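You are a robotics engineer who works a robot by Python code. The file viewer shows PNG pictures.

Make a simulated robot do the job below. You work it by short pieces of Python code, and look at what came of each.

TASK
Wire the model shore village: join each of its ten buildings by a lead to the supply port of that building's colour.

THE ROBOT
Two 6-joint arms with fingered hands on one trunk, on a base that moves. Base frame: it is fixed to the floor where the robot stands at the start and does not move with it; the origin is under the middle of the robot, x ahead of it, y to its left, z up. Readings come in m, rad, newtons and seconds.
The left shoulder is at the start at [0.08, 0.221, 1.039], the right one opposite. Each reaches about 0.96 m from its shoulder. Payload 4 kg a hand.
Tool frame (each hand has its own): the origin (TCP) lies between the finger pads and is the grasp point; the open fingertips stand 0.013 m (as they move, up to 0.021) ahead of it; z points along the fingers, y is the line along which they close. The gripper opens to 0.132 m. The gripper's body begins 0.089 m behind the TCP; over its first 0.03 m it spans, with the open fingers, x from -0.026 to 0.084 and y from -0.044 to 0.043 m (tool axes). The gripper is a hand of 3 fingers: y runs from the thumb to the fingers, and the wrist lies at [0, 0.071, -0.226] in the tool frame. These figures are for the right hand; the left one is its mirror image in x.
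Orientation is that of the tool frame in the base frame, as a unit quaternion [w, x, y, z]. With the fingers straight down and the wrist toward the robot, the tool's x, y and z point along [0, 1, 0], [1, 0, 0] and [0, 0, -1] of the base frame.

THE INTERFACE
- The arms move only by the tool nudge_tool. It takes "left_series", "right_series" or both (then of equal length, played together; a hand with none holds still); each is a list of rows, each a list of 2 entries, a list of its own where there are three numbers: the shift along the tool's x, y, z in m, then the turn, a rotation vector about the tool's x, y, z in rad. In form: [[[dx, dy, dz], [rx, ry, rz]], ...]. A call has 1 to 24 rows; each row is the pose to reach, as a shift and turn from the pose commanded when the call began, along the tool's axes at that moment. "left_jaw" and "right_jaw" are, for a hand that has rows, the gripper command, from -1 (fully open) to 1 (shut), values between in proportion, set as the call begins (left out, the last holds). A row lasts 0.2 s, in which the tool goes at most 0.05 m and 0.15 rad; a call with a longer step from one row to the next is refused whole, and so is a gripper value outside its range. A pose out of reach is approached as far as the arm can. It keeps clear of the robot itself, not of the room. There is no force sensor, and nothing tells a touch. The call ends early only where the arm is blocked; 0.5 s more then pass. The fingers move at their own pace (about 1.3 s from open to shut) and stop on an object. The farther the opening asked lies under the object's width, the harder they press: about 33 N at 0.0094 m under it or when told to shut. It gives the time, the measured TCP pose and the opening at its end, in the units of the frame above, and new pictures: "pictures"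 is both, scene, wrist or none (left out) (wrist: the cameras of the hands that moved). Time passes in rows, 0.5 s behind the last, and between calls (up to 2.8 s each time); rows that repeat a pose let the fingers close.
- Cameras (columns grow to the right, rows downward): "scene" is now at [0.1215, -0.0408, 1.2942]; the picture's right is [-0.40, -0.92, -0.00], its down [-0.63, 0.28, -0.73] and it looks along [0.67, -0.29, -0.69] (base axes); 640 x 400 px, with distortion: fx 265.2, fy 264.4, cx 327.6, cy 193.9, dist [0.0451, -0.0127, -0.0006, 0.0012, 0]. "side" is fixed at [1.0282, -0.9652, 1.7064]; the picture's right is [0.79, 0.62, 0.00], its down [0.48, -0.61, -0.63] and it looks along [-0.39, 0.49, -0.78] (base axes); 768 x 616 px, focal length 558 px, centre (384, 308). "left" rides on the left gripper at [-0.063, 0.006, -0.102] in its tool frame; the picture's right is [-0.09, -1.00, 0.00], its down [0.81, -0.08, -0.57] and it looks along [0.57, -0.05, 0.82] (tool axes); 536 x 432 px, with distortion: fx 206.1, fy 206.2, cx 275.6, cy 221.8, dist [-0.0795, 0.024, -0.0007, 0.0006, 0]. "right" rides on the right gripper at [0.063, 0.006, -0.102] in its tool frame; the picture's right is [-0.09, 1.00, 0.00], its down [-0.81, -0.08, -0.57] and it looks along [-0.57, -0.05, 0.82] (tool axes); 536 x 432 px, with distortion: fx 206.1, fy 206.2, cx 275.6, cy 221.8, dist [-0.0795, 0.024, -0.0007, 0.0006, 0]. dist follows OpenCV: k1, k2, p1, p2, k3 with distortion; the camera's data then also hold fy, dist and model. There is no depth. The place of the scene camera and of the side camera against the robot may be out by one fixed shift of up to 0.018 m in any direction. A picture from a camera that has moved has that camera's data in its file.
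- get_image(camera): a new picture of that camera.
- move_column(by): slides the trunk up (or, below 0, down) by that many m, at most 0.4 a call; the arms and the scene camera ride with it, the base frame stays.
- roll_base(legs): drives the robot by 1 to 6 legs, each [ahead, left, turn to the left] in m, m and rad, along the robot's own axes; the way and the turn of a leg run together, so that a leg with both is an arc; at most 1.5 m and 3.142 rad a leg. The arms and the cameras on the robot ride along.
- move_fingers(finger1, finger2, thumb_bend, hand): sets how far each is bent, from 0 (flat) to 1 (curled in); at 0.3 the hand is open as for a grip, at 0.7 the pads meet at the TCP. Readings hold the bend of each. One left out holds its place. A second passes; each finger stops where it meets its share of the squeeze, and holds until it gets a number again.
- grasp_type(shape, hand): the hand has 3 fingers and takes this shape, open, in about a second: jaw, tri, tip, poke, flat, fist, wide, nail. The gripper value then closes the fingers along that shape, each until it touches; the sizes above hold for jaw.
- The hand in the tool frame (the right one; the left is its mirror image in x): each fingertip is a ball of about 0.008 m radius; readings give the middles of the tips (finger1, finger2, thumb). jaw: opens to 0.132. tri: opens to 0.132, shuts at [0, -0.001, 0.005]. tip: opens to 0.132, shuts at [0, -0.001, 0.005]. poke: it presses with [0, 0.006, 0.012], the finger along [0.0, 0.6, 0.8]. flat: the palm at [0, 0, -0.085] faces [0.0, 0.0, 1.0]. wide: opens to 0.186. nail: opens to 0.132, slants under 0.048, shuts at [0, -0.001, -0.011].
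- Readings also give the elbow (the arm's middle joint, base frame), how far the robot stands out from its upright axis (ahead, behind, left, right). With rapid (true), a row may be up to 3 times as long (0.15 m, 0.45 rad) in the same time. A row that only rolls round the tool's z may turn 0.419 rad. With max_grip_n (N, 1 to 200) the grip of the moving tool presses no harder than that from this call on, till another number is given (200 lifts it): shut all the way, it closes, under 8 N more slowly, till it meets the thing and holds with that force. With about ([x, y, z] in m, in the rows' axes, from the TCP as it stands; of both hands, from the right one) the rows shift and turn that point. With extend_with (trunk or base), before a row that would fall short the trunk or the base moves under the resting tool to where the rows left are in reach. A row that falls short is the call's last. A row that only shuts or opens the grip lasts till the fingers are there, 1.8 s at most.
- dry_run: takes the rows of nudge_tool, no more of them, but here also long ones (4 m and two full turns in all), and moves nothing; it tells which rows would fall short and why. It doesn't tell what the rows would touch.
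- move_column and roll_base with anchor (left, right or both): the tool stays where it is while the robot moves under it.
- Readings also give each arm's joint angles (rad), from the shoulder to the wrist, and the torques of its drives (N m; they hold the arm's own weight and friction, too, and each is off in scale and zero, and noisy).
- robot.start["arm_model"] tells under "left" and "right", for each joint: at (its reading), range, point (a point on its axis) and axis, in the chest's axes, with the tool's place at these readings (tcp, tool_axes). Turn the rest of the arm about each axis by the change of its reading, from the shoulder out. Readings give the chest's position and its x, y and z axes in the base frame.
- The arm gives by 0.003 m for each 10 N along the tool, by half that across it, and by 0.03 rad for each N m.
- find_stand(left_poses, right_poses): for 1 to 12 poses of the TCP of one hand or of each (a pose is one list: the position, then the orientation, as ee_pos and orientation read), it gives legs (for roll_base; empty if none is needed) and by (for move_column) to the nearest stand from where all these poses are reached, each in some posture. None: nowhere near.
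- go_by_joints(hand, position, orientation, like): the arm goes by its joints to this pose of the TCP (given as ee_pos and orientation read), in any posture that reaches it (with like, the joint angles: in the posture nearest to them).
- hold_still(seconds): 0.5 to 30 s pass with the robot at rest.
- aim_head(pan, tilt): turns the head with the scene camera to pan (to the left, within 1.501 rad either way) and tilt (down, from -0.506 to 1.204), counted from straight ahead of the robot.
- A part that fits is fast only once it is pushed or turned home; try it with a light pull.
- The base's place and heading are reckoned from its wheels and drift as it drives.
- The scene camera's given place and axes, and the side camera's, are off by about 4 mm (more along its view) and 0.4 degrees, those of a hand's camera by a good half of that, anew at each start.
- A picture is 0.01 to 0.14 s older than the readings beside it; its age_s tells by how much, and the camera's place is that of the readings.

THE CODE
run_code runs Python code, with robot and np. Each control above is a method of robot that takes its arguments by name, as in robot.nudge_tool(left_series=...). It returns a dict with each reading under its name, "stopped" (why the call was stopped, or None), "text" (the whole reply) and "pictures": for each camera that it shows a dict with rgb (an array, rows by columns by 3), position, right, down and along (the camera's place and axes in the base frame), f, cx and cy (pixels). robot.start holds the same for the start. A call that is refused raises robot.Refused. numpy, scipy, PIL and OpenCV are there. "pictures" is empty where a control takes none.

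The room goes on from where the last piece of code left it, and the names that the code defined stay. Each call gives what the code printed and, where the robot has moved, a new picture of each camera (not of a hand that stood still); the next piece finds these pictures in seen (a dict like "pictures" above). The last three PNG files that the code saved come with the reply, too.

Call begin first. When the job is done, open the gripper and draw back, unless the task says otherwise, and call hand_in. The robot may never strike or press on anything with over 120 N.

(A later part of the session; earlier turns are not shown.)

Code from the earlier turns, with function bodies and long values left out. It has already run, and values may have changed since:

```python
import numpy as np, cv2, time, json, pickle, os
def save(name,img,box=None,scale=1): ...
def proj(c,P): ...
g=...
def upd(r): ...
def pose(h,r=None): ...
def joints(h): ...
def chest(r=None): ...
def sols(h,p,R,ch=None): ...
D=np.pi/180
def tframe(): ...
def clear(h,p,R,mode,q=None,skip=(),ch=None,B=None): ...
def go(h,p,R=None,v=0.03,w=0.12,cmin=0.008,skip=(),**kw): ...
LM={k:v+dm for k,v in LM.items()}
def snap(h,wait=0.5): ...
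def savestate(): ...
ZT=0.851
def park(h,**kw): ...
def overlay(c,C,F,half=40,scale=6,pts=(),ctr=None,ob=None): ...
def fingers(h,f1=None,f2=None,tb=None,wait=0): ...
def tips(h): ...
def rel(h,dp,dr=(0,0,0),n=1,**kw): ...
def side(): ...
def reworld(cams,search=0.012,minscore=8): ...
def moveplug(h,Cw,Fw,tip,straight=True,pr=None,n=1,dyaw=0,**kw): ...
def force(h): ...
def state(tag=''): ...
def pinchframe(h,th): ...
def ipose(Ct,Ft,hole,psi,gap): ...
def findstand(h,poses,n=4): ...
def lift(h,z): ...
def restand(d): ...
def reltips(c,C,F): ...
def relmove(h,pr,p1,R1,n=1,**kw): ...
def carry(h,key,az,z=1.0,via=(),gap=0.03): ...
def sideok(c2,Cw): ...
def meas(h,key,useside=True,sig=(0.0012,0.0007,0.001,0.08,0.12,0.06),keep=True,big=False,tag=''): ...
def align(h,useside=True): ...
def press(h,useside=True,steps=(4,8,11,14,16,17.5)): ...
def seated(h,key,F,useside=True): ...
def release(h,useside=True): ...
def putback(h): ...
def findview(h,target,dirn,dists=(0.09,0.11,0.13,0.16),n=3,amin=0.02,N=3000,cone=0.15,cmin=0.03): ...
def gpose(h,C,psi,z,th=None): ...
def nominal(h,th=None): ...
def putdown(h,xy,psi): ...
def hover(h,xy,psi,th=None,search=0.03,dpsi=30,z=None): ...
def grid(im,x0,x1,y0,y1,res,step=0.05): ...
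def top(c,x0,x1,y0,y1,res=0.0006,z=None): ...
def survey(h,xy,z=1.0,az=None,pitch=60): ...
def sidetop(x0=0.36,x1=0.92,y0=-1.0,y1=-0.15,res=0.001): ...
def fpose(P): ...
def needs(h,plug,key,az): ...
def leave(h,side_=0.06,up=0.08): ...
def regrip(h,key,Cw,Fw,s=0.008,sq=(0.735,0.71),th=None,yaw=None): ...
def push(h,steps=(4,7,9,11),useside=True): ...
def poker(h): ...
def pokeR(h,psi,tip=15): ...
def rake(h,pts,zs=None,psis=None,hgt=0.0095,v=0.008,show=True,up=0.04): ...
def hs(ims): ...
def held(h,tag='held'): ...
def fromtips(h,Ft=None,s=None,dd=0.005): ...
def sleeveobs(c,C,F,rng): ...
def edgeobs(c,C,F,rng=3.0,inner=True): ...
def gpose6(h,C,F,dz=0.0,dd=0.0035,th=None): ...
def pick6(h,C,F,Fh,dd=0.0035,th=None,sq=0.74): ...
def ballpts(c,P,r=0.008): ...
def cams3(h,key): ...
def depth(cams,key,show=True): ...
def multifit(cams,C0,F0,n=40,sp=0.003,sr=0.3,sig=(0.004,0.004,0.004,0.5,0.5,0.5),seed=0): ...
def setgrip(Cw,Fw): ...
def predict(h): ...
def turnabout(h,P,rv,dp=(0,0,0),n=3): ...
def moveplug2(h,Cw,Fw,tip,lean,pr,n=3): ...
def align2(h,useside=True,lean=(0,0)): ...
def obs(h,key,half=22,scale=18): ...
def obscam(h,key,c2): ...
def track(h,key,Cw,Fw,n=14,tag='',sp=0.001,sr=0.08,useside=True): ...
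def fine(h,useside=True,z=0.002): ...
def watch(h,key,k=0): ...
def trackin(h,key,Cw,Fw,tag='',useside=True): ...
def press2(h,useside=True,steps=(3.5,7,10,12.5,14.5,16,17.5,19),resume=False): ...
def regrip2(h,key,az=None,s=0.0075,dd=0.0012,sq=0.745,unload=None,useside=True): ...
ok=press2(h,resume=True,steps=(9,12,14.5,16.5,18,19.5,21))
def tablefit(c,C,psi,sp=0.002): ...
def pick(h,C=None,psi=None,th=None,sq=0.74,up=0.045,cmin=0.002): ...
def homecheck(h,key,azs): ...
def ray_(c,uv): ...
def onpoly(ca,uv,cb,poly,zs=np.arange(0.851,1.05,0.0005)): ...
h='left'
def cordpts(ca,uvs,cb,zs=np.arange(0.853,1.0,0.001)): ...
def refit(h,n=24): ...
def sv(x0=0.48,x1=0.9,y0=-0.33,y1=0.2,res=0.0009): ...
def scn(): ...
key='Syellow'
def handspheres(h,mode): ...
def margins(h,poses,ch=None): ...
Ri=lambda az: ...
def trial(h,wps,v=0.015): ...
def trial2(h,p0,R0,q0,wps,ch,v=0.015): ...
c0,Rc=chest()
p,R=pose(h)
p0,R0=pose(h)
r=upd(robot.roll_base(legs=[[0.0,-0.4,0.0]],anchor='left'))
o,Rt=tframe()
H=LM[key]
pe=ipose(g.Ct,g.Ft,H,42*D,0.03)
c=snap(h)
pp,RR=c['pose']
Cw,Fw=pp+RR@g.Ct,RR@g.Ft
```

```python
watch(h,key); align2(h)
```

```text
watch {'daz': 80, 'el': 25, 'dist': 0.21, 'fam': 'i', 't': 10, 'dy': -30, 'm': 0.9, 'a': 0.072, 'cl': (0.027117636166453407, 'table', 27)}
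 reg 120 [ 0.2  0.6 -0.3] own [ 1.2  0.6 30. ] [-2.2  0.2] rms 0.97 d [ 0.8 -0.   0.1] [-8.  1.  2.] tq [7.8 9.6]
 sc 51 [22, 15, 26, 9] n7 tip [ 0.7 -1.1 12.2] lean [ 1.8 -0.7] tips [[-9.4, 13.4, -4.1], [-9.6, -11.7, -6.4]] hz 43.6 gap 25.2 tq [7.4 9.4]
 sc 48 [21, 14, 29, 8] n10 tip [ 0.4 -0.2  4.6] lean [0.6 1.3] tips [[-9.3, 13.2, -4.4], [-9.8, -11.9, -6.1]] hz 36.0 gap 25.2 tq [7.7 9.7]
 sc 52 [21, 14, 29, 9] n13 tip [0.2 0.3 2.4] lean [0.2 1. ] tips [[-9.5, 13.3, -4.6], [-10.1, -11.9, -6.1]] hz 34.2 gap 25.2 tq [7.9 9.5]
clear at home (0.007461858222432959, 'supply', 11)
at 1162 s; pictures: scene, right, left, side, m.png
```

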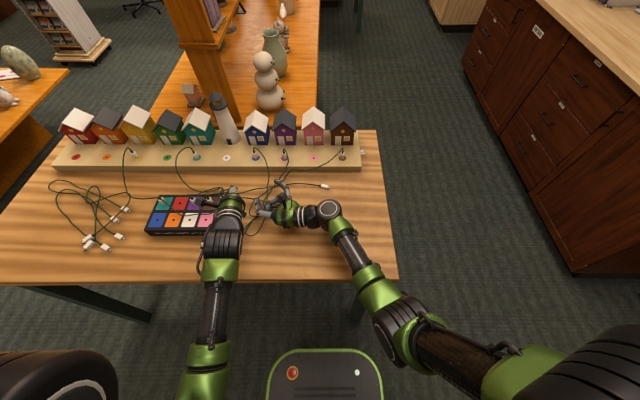

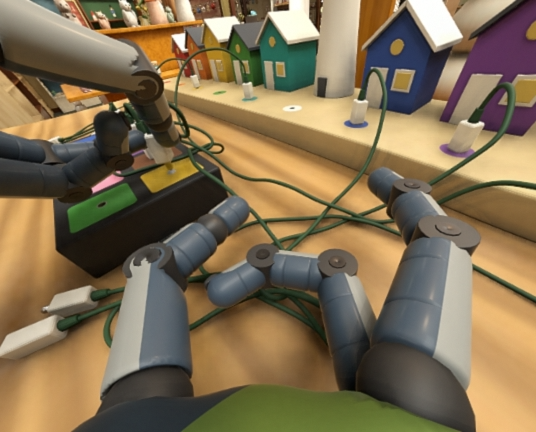

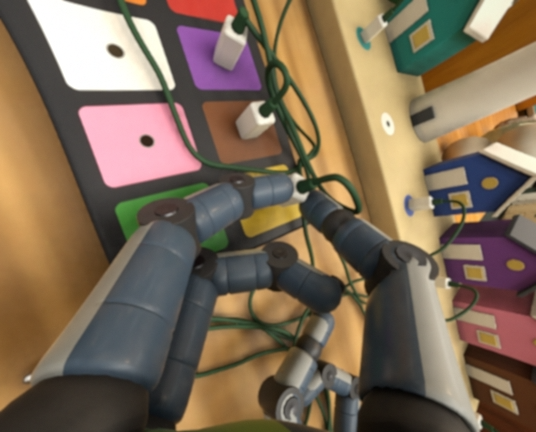

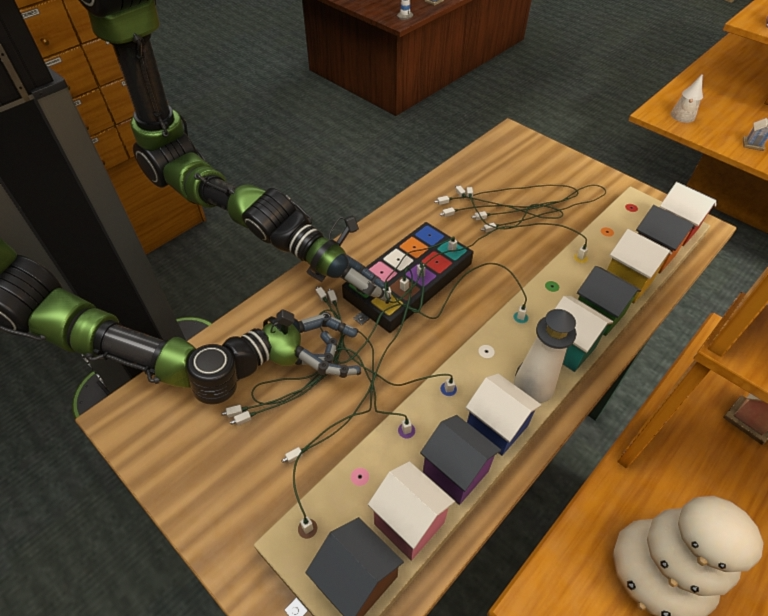

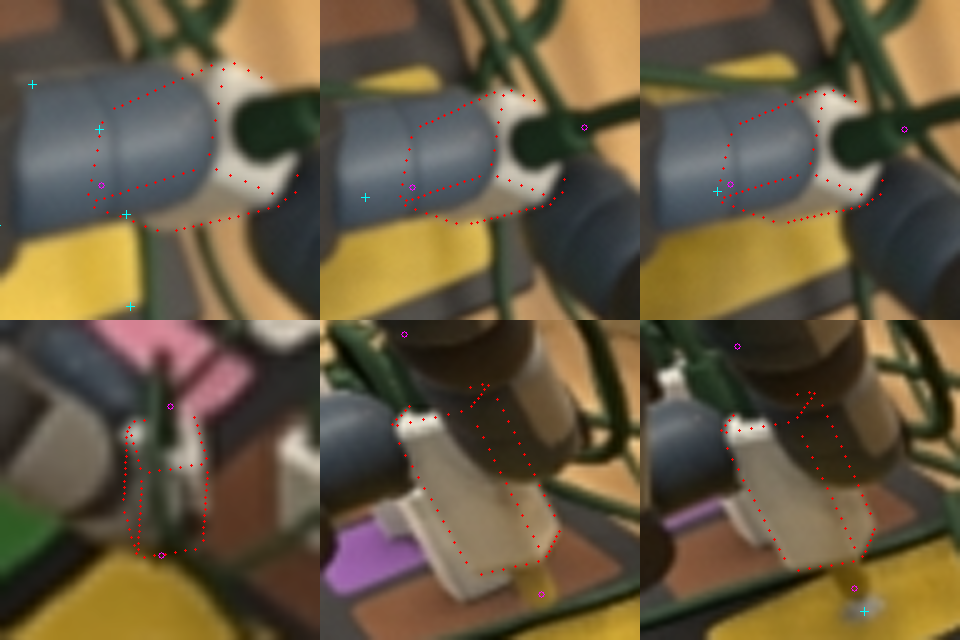

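```python
ok=press2(h); print(ok)
```

```text
Traceback (most recent call last):
  File "code186", line 1, in <module>
    ok=press2(h); print(ok)
cv2.error: OpenCV(4.12.0) /io/opencv/modules/imgproc/src/imgwarp.cpp:1703: error: (-215:Assertion failed) !_map1.empty() in function 'remap'
at 1164 s; pictures: scene, left, side
```

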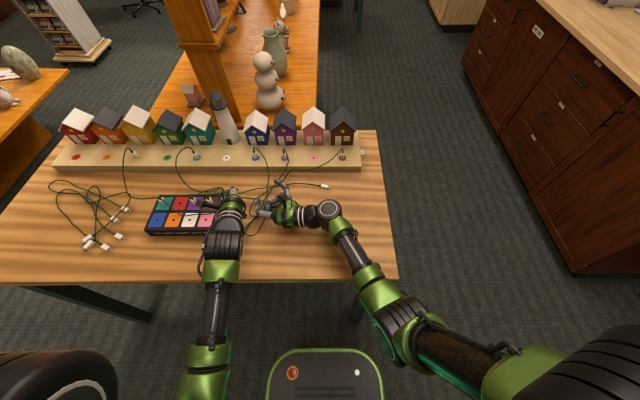

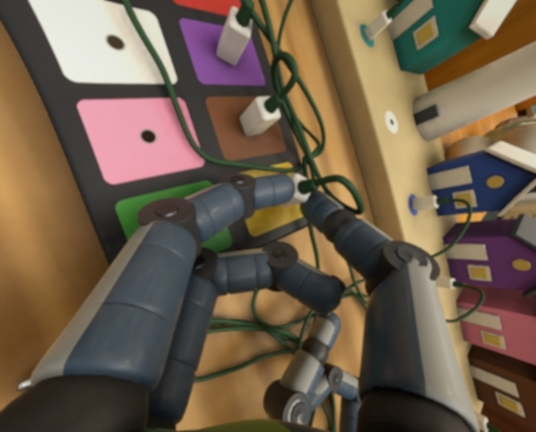

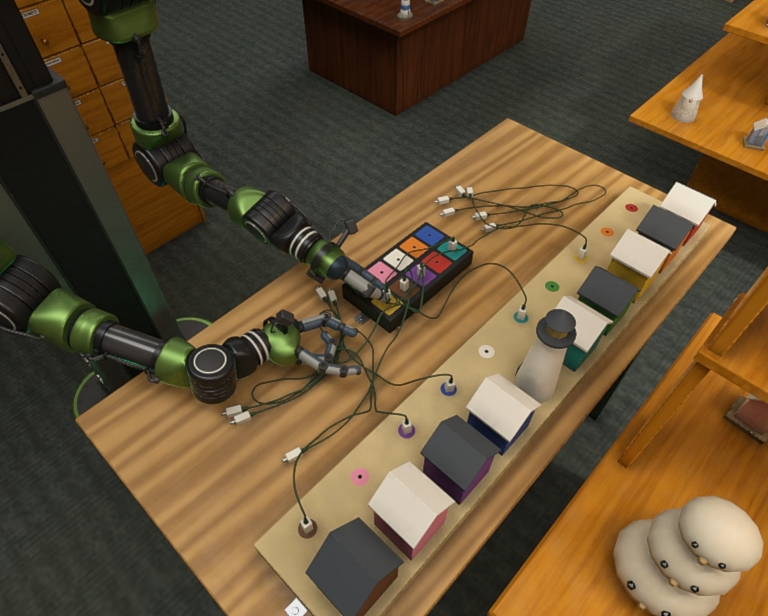

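```python
src='''
_edgeobs2=globals().get('_edgeobs2',edgeobs)
def edgeobs(c,C,F,rng=3.0,inner=True):
    try: return _edgeobs2(c,C,F,rng,inner)
    except cv2.error:
        if 'hand' in c and 'occ' not in c: return sleeveobs(c,C,F,rng)
        return dict(P=np.zeros((1,3)),n=np.zeros((1,2)),uv=np.zeros((1,2)),w=np.zeros(1),K=np.zeros(1))
'''
open('/workdir/lib30.py','a').write(src); exec(src)
Cw,Fw=trackin(h,key,*predict(h),tag='3.5'); setgrip(Cw,Fw); g.pressed=3.5; save('v1.png',g.im)
if (g.hz-g.z0)<-0.0007 and np.linalg.norm(Fw[:2,0])<6*D: ok=press2(h,resume=True); print(ok)
```

```text
3.5 sc 37 n6 tip [-0.6  0.2 -1.8] lean [-0.1  1.8] yaw 49 tips [[-8.7, 12.5, -4.6], [-10.0, -13.4, -5.7]] hz 29.4 gap 26.0 tq [6.6 7.8]
 7.0 sc 39 n6 tip [-0.5  0.1 -3.5] lean [0.3 3.7] yaw 48 tips [[-8.7, 12.9, -5.1], [-9.7, -13.1, -5.5]] hz 27.4 gap 26.0 tq [6.3 6.2]
10.0 sc 36 n6 tip [-0.6  0.1 -4. ] lean [0.8 4.6] yaw 48 tips [[-8.6, 12.3, -4.5], [-8.3, -13.0, -5.3]] hz 26.0 gap 25.3 tq [4.1 5.4]
12.5 sc 38 n6 tip [-0.6  0.3 -4.4] lean [ 5.  -0.9] yaw 47 tips [[-0.2, 12.8, -4.8], [-0.9, -13.6, -5.5]] hz 17.8 gap 26.4 tq [5.3 8.9]
SLIPPING
False
at 1168 s; pictures: scene, left, side, v1.png, m.png
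```

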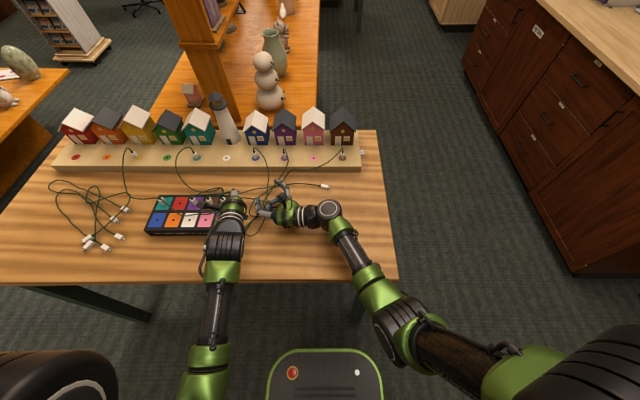

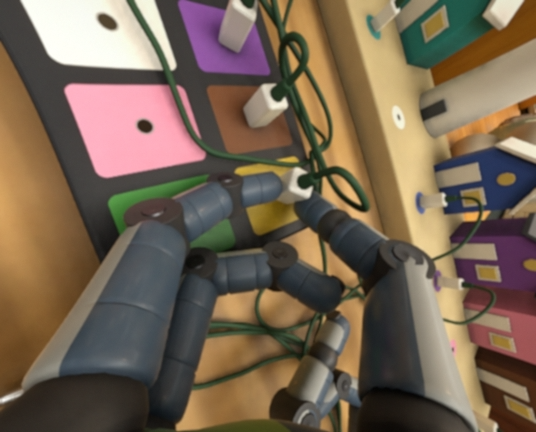

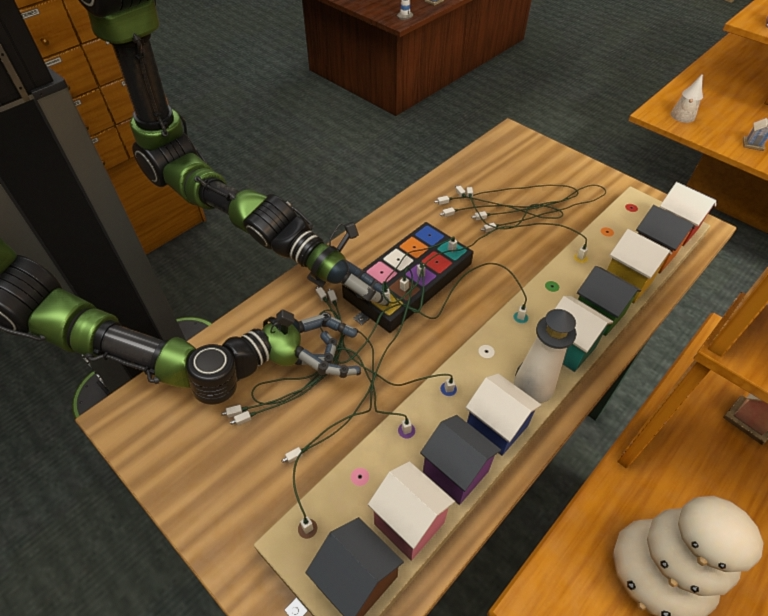

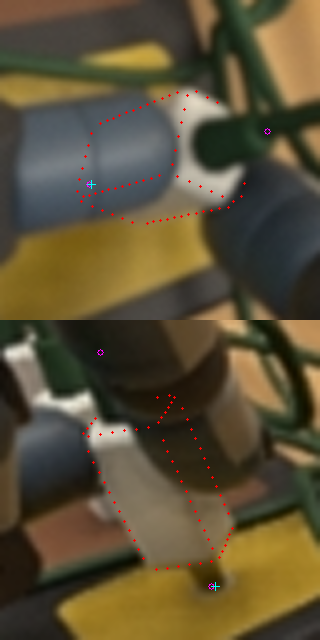

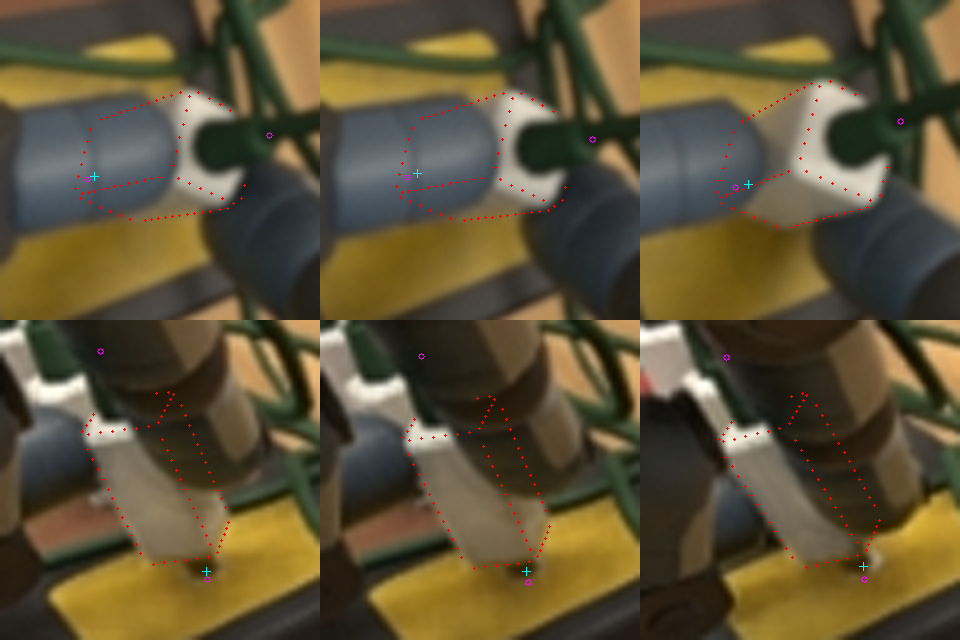

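```python
print(tips(h),g.r['left_bend'])
rel(h,[0,0,0.002],n=2); b=g.r['left_bend']
fingers(h,b[0]-0.025,None,b[2]-0.02); print(tips(h),g.r['left_bend'])
Cw,Fw=trackin(h,key,g.Cw,g.Fw,tag='loose'); 
a=np.array([np.cos(g.az),np.sin(g.az),0])
rel(h,np.array([0,0,0.0265-g.hz])+0.0035*a,n=3)
Cw,Fw=trackin(h,key,Cw,Fw,tag='up'); save('m.png',g.im)
```

```text
[[-0.0116  0.0027  0.0015]
 [ 0.0117 -0.0224 -0.0446]
 [-0.0007 -0.0211  0.0046]] [0.73, 1.0, 0.63]
[[-0.0126  0.0068  0.0046]
 [ 0.0117 -0.0224 -0.0446]
 [ 0.0007 -0.0245  0.0052]] [0.71, 1.0, 0.61]
loose sc 41 n5 tip [-0.4  0.1 -4.2] lean [ 3.6 -1.3] yaw 48 tips [[3.2, 16.2, -3.4], [-2.6, -14.0, -6.5]] hz 17.2 gap 30.9 tq [7.8 9.7]
up sc 43 n6 tip [-0.1  0.1 -4.2] lean [ 4.5 -2.7] yaw 45 tips [[-5.9, 15.4, -1.2], [-10.7, -15.1, -3.2]] hz 25.9 gap 30.9 tq [7.9 9.4]
at 1175 s; pictures: scene, left, side, m.png
```

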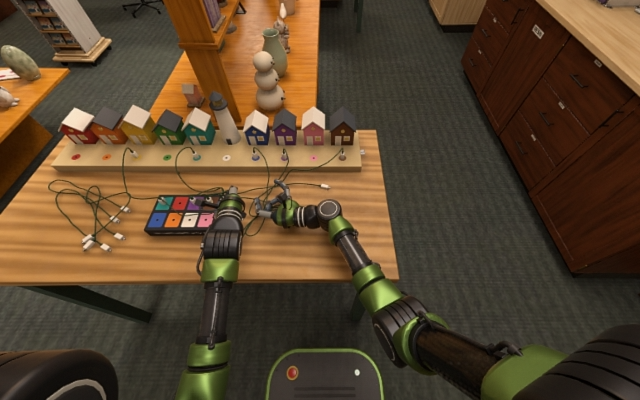

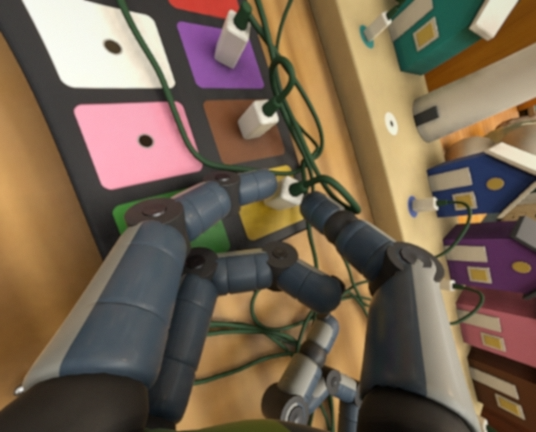

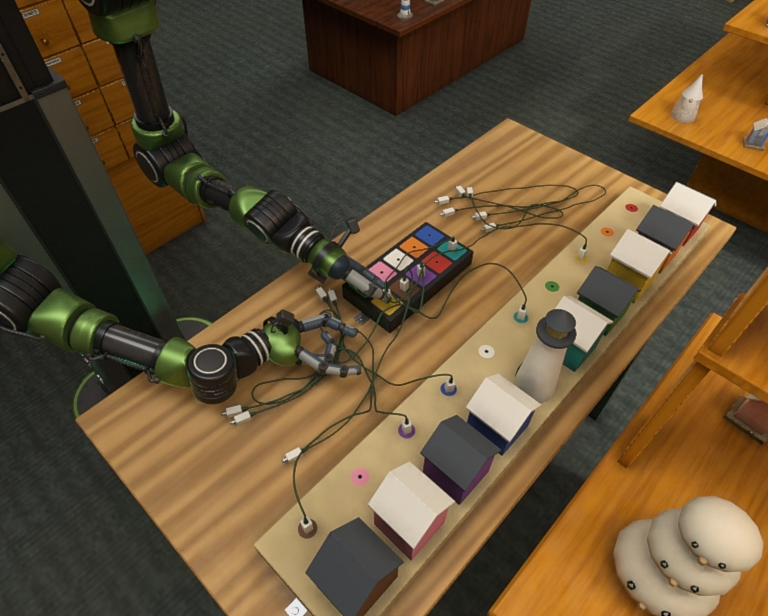

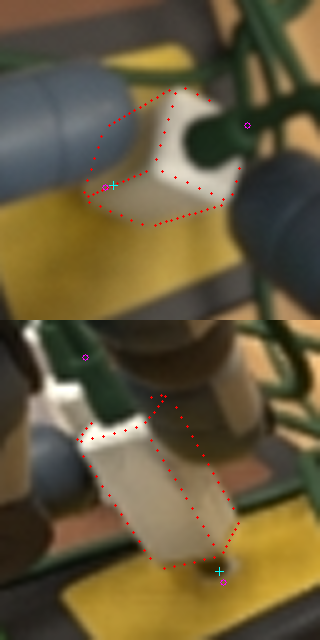

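```python
rel(h,[0.0008,-0.0008,-0.002],n=2)
fingers(h,0.775,None,0.66,wait=0.5); print(tips(h),g.r['left_bend'])
Cw,Fw=trackin(h,key,Cw,Fw,tag='closed'); setgrip(Cw,Fw)
if np.linalg.norm(Fw[:2,0])>3*D:
    moveplug2(h,Cw,Fw,LM[key]+[0,0,g.err[2]],(0,0),g.c2['pose'],n=3); Cw,Fw=trackin(h,key,*predict(h),tag='upright'); setgrip(Cw,Fw)
p,R=pose(h); print(clear(h,p-[0,0,0.0092+g.err[2]],R,'pinch')); save('m.png',g.im)
```

```text
[[-0.0118  0.005   0.    ]
 [ 0.0117 -0.0224 -0.0446]
 [-0.0001 -0.0151  0.0043]] [0.72, 1.0, 0.67]
closed sc 33 n6 tip [-0.4  0.1 -4. ] lean [ 7.2 -3.6] yaw 42 tips [[-10.7, 11.2, -3.8], [-7.2, -12.2, -2.9]] hz 26.6 gap 23.7 tq [4.1 6.8]
upright sc 34 n2 tip [-0.2  0.5 -3.8] lean [ 2.  -0.8] yaw 33 tips [[-12.5, 6.8, -5.3], [-7.5, -17.0, 2.4]] hz 28.4 gap 25.5 tq [8.1 7.9]
(0.011732804621109268, 'supply', 14)
at 1187 s; pictures: scene, left, side, m.png
```

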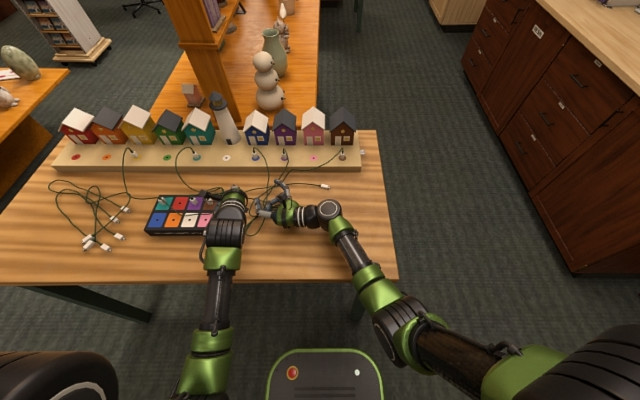

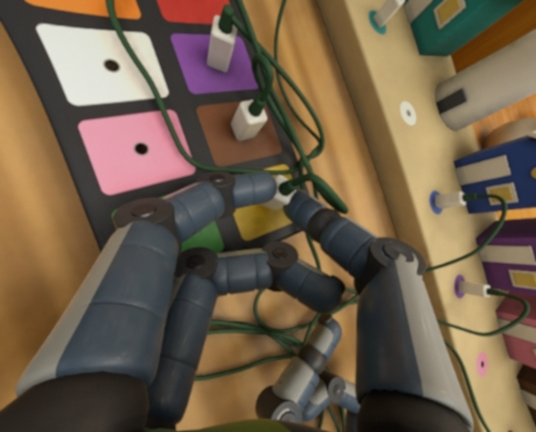

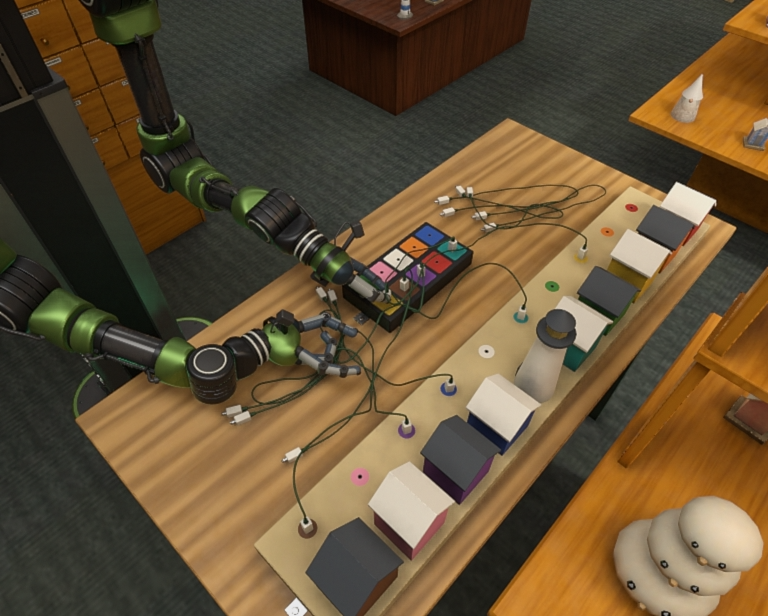

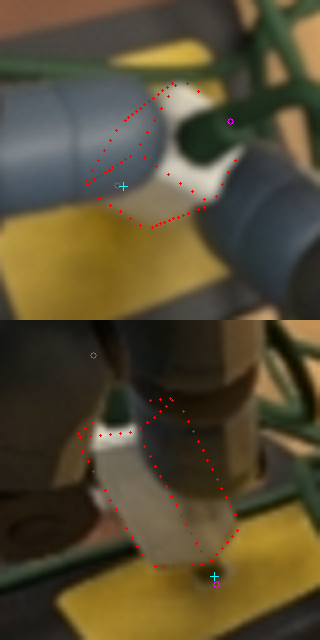

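```python
pp,RR=g.c2['pose']; C0,F0=fromtips(h,Ft=g.Ft,s=0.009,dd=0.0033)
Cw,Fw=track(h,key,pp+RR@C0,RR@F0,n=40,sp=0.0015,sr=0.1); print(np.arctan2(Fw[1,2],Fw[0,2])/D); ims=[g.im]
Cw2,Fw2=trackin(h,key,Cw,Fw); ims.append(g.im)
save('m.png',np.hstack(ims+[overlay(g.co,LM[key]+[0,0,0.012],None,32,10,pts=[LM[key],LM[key]+[0,0,0.01],LM[key]+[0,0,0.03]])]))
```

```text
sc 37 [21, 15, 20] n1 tip [ 0.4  1.4 -3.9] lean [3.7 0.7] tips [[-10.8, 10.8, -5.4], [-7.1, -12.7, -0.5]] hz 26.8 gap 24.3 tq [6.5 7.4]
31.081091828158776
 sc 35 n4 tip [ 0.   0.3 -3.9] lean [ 3.  -1.5] yaw 32 tips [[-10.9, 10.9, -5.3], [-6.8, -12.6, -0.7]] hz 26.8 gap 24.3 tq [6.7 6.9]
at 1188 s; pictures: scene, side, m.png
```

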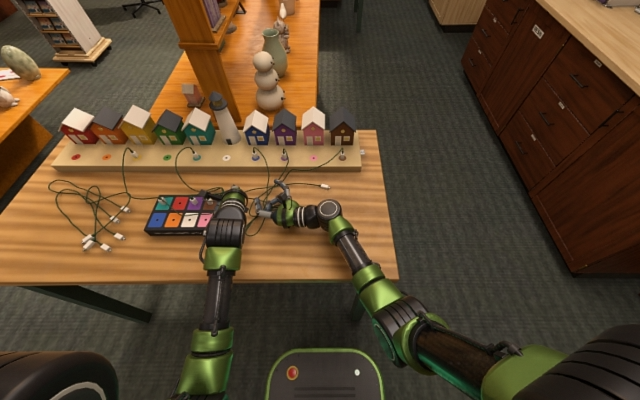

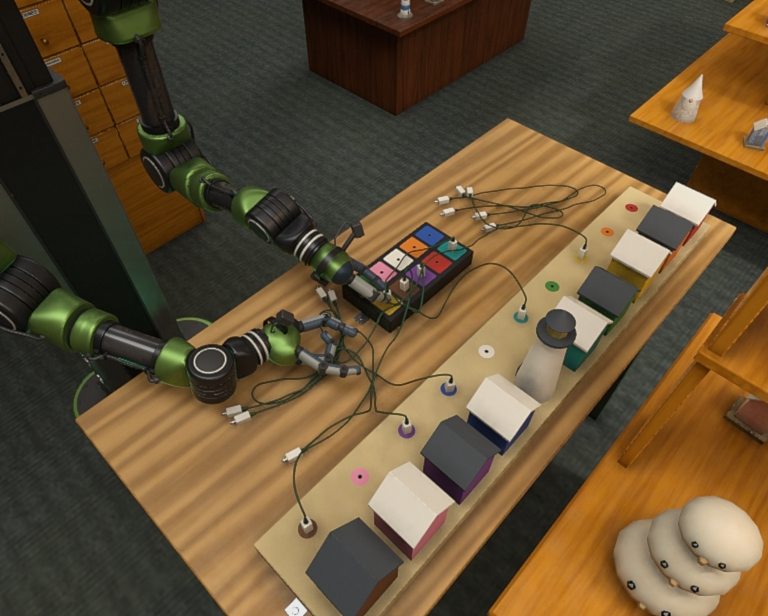

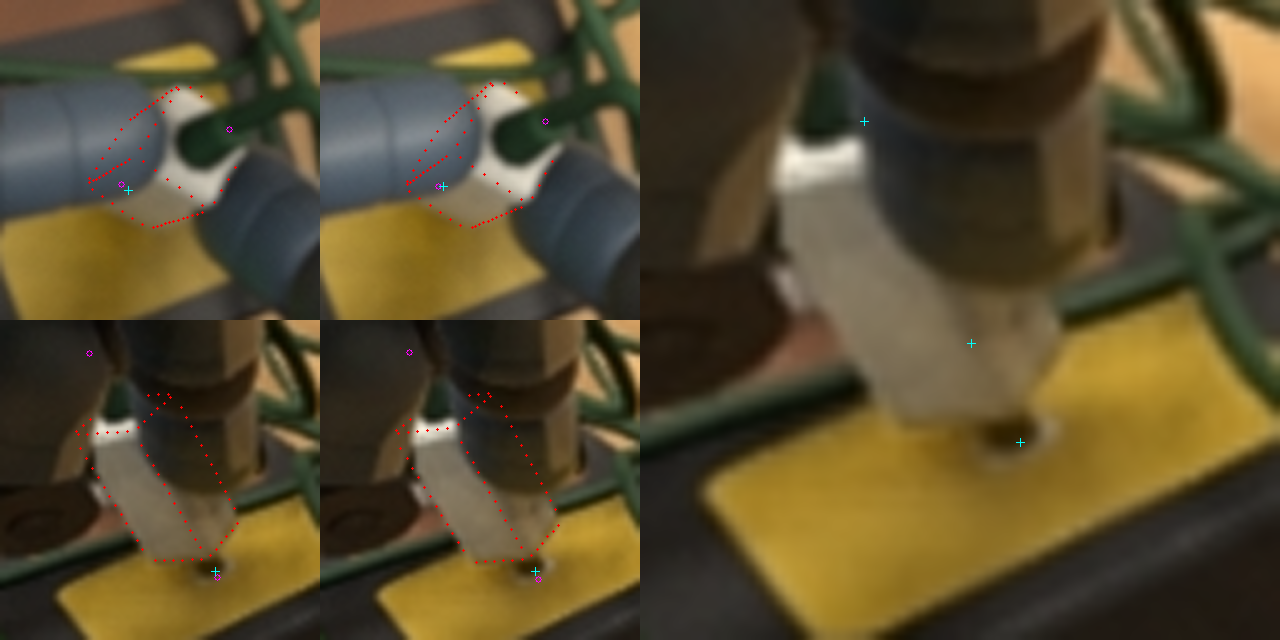

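```python
setgrip(Cw2,Fw2); rel(h,[0.001,-0.0003,0],n=2)
g.z0=g.hz-g.err[2]; g.pressed=5.5; ok=press2(h,resume=True,steps=(9,12,14,16,17.5,19)); print(ok)
```

```text
9.0 sc 37 n6 tip [ 0.1  0.3 -4.4] lean [ 2.9 -0.8] yaw 31 tips [[-10.5, 10.7, -5.1], [-6.6, -12.8, -0.2]] hz 26.1 gap 24.3 tq [5.3 5. ]
12.0 sc 37 n6 tip [ 0.3  0.3 -7.6] lean [ 3.3 -0.3] yaw 32 tips [[-10.4, 10.6, -4.9], [-6.4, -13.1, -0.1]] hz 22.6 gap 24.5 tq [5.4 5.2]
14.0 sc 37 n6 tip [ 0.3  0.3 -9.1] lean [2.9 0. ] yaw 30 tips [[-10.5, 10.6, -5.3], [-6.7, -13.0, 0.2]] hz 21.4 gap 24.5 tq [4.8 3.6]
True
at 1199 s; pictures: scene, left, side, m.png
```

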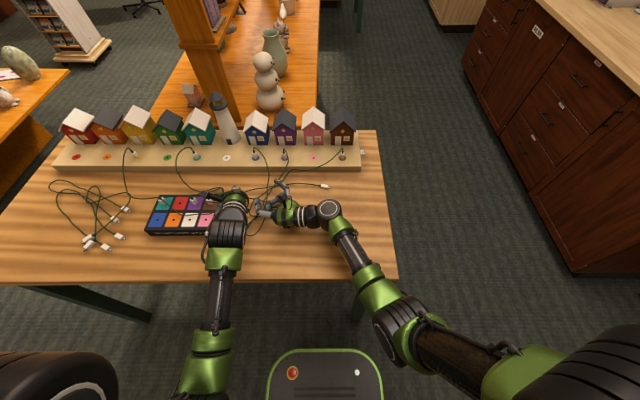

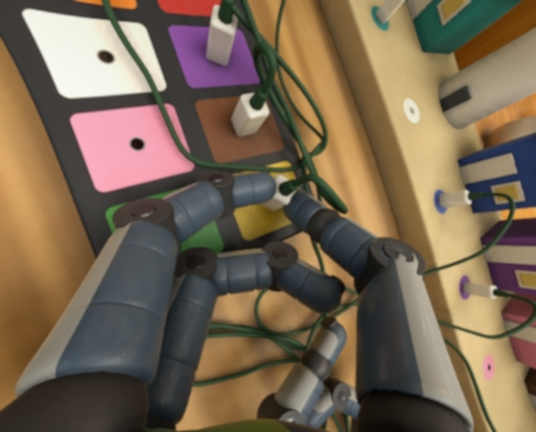

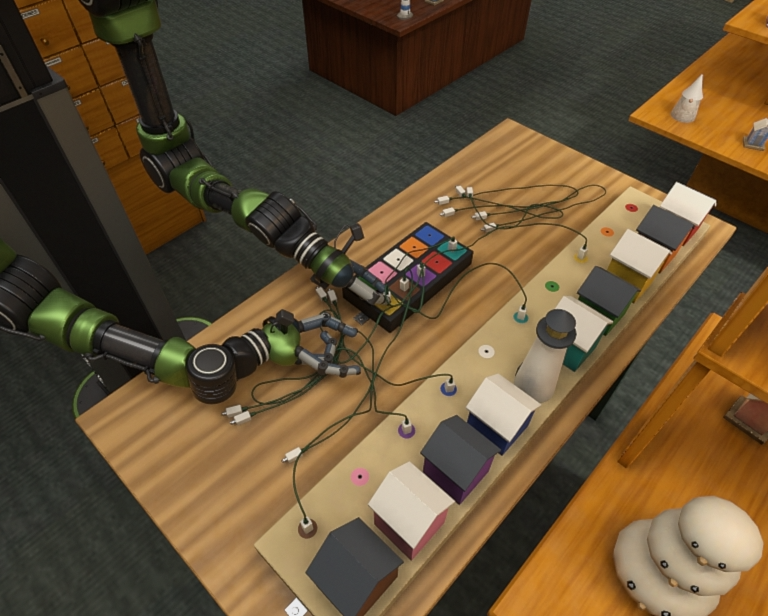

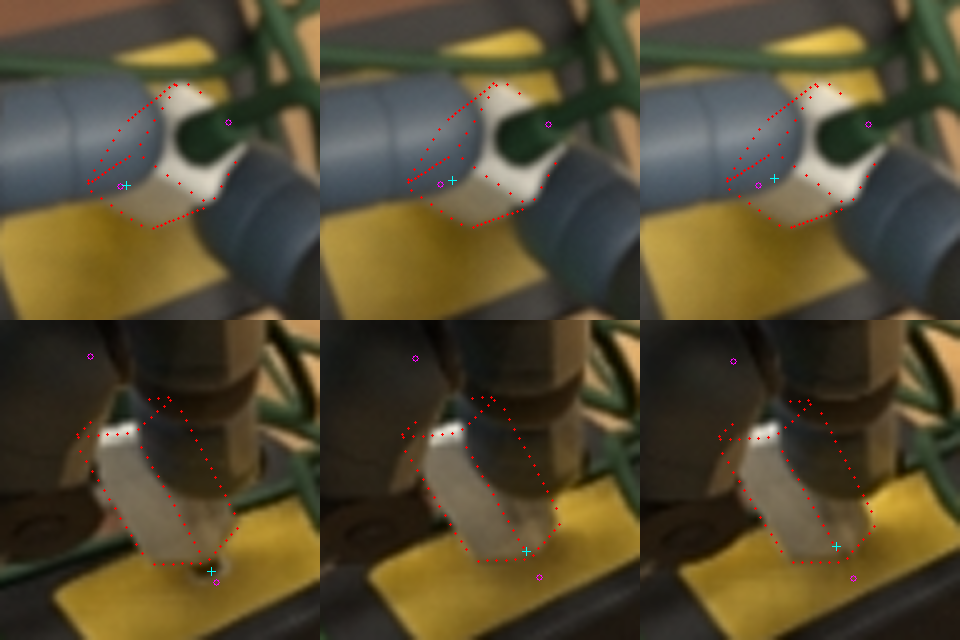

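```python
g.m=dict(F=g.Fw); release(h); go(h,pose(h)[0]+[-0.02,0.02,0.08],v=0.015,cmin=0.003)
co=snap('right'); ims=[]
for k in ('Syellow','Sbrown','Hblue','Hpurple'): depth([co],k); ims.append(g.dim)
save('v1.png',hs(ims)); g.useobs=False
```

```text
seated Syellow tip [-0.8 -0.1 -8.8] lean [-0.8 -2.7] rms 0.94 reg 130
Syellow sc 42.5 depth [-8.4, -8.3, -8.3, -8.4, -8.3] sd 0.23 yaw 21 lean [ 1.3 -1.4] dist [0.21] reg [136]
Sbrown sc 30.1 depth [-8.8, -8.8, -8.8, -8.8, -8.8] sd 0.21 yaw 6 lean [-0.3 -1. ] dist [0.25] reg [158]
Hblue sc 34.4 depth [-8.2, -8.2, -8.2, -8.2, -8.2] sd 0.20 yaw 49 lean [-3.9  1.9] dist [0.28] reg [91]
Hpurple sc 30.9 depth [-9.0, -9.0, -8.9, -9.0, -9.0] sd 0.19 yaw 50 lean [-0.7 -0.4] dist [0.25] reg [50]
at 1210 s; pictures: scene, left, side, s.png, v1.png
```

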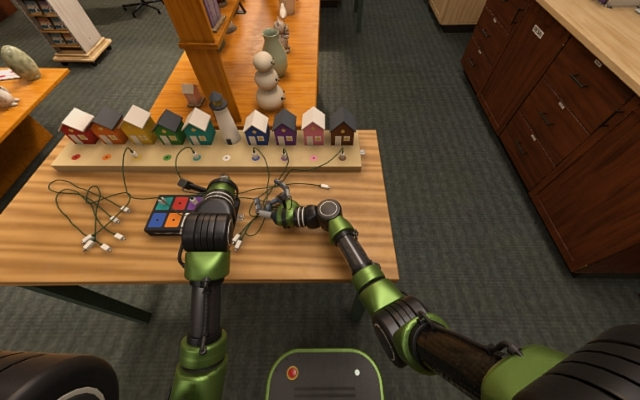

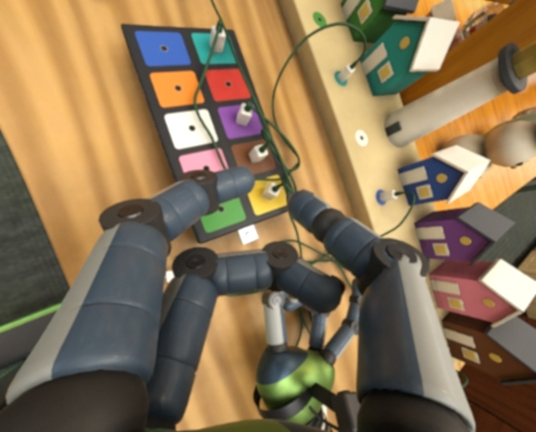

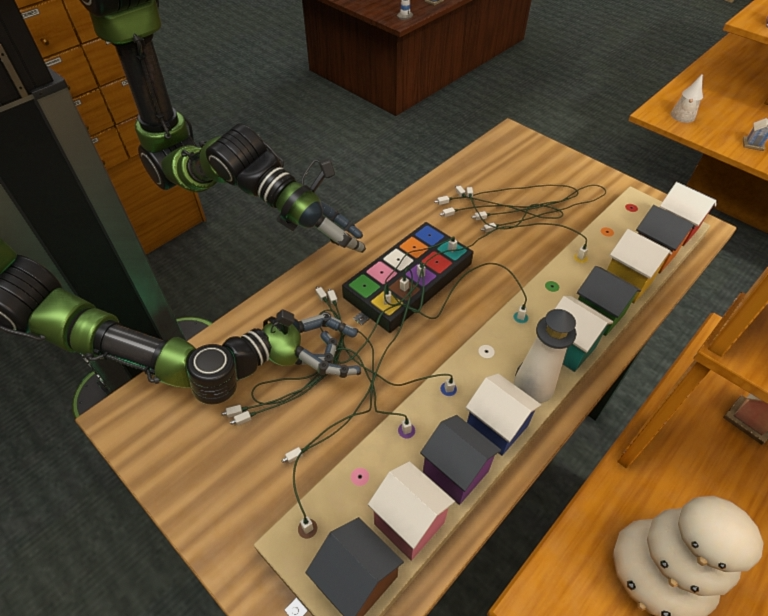

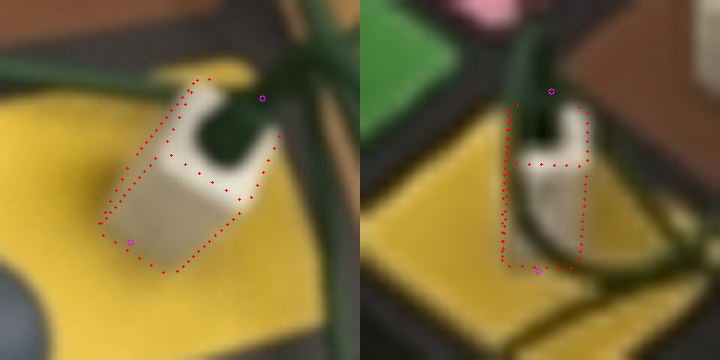

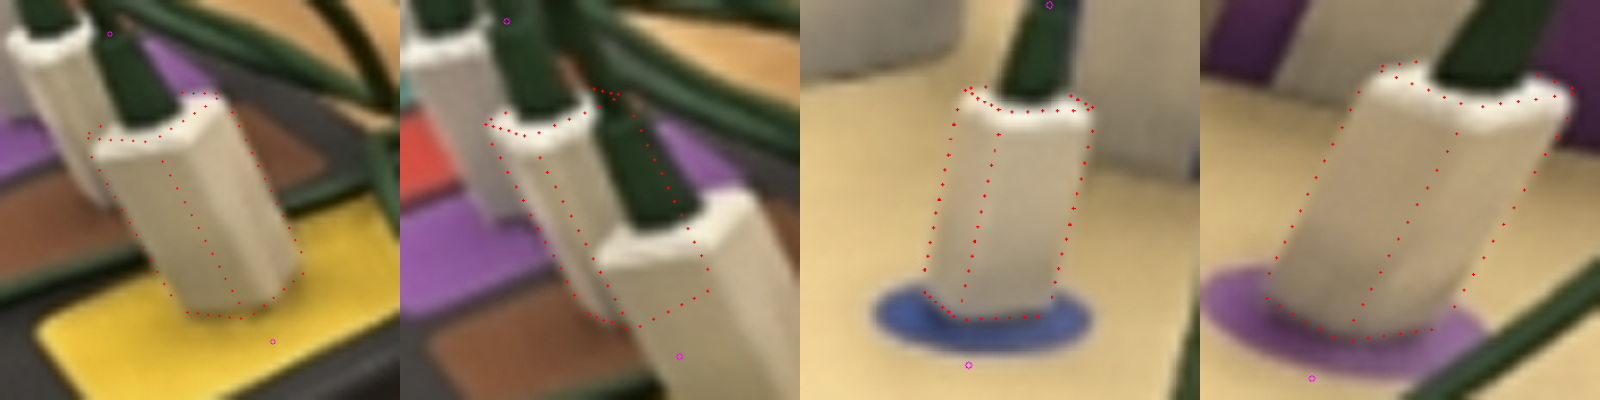

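```python
savestate()
go('right',pose('right')[0]+[-0.02,-0.02,0.09],v=0.02); park('right'); park('left')
restand([0,0.41,0])
fingers('right',0.36,None,0.36)
c=survey('right',(0.68,-0.25),1.03,pitch=58); reworld([c],0.014); reworld([c],0.004)
c1=survey('right',(0.585,-0.05),0.98,pitch=58)
save('v1.png',top(c1,0.50,0.86,-0.24,0.2,0.00035,z=ZT+0.005))
```

```text
stand [-0.7804  0.009   1.3615]
reworld 5 [-2.2 -1.1  0.2] res mm 0.9 0.1
reworld 5 [-0.   0.   0.1] res mm 0.9 0.1
at 1233 s; pictures: scene, right, left, side, v1.png
```

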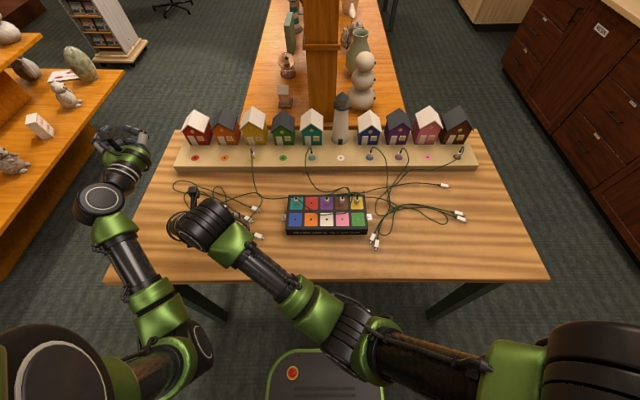

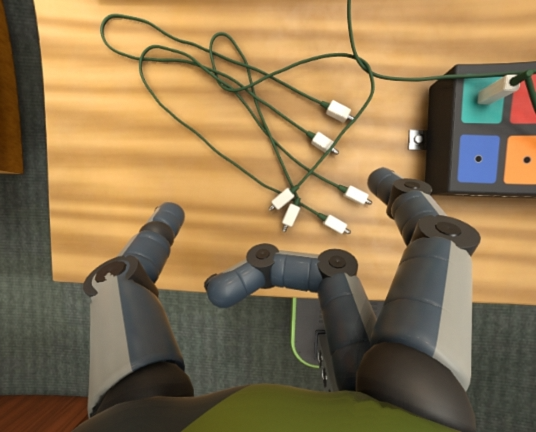

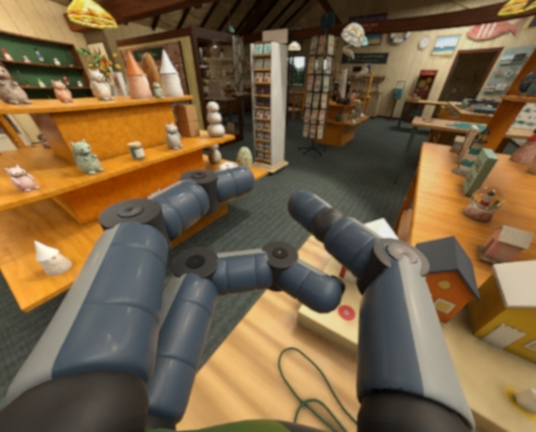

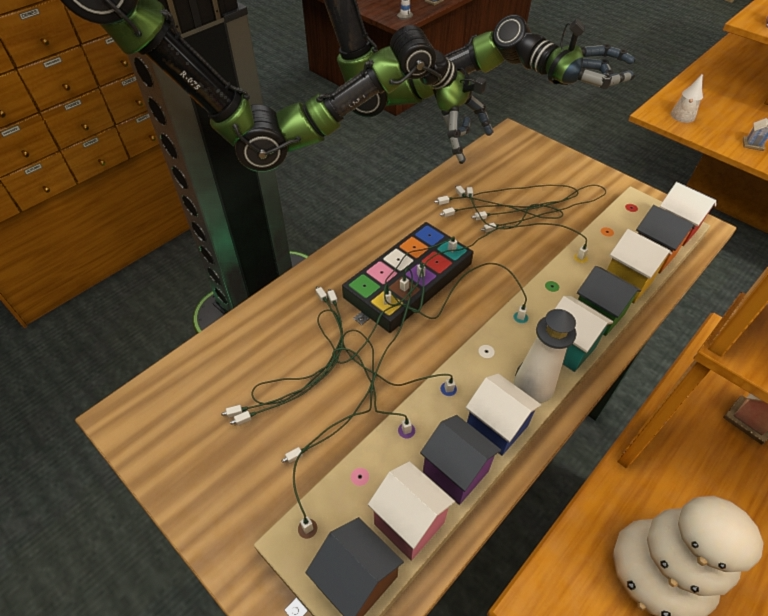

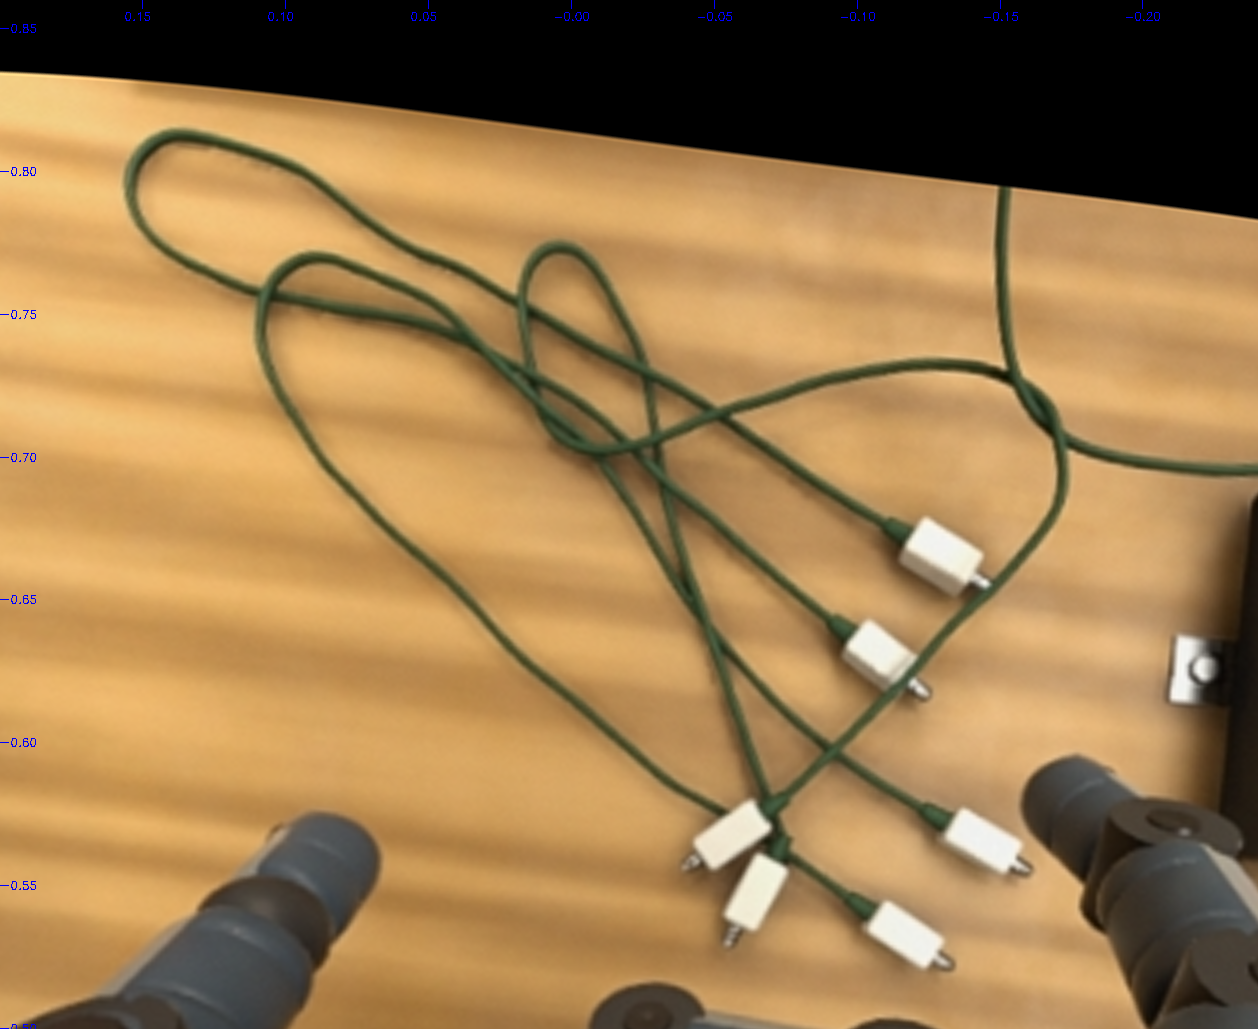

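```python
def px(c,x,y,z=ZT+0.005): return tuple(proj(c,np.array([x,y,z])).round(1))
def ip(u,v,x1=0.86,y1=0.2,res=0.00035): return (x1-v*res,y1-u*res)
pts=[(600,450),(660,438),(720,413),(800,385),(930,363),(1010,375),(1055,420),(1062,490),(1000,575),(915,665),(830,755),(1003,250),(1120,458),(1200,470)]
s=side()
cordpts(c1,[px(c1,*ip(*p)) for p in pts],s,zs=np.arange(0.851,0.94,0.001))
save('v2.png',cv2.resize(s['rgb'][170:270,425:620],None,fx=8,fy=8,interpolation=cv2.INTER_CUBIC))
c5=survey('right',(0.60,-0.13),0.92,az=20,pitch=35); save('v1.png',cv2.resize(c5['rgb'][:300],None,fx=2.6,fy=2.6,interpolation=cv2.INTER_CUBIC))
```

```text
(235.5, 89.9) [[0.702, -0.01, 0.856]]
(252.5, 84.4) [[0.701, -0.032, 0.865]]
(269.4, 75.2) [[0.705, -0.052, 0.872], [0.702, -0.053, 0.876]]
(292.2, 64.7) [[0.713, -0.078, 0.873], [0.7, -0.077, 0.892]]
(330.2, 54.5) [[0.714, -0.118, 0.883], [0.696, -0.111, 0.908], [0.688, -0.109, 0.918]]
(354.3, 55.9) [[0.704, -0.14, 0.891], [0.678, -0.126, 0.928]]
(368.7, 68.1) [[0.689, -0.153, 0.893]]
(372.4, 88.6) [[0.678, -0.162, 0.876], [0.671, -0.157, 0.888], [0.661, -0.148, 0.907]]
(356.1, 115.1) [[0.656, -0.147, 0.863], [0.648, -0.14, 0.882], [0.644, -0.137, 0.892], [0.633, -0.127, 0.917]]
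(332.9, 143.7) [[0.624, -0.118, 0.866], [0.619, -0.113, 0.883], [0.615, -0.109, 0.899]]
(309.7, 172.5) [[0.596, -0.091, 0.854], [0.594, -0.089, 0.869], [0.593, -0.088, 0.875], [0.591, -0.087, 0.885]]
(349.3, 19.1) [[0.725, -0.131, 0.91], [0.709, -0.124, 0.928], [0.705, -0.122, 0.933]]
(388.9, 77.8) [[0.682, -0.175, 0.887], [0.675, -0.169, 0.899], [0.664, -0.159, 0.917]]
(412.8, 79.6) [[0.657, -0.175, 0.924]]
at 1236 s; pictures: scene, right, side, v2.png, v1.png
```

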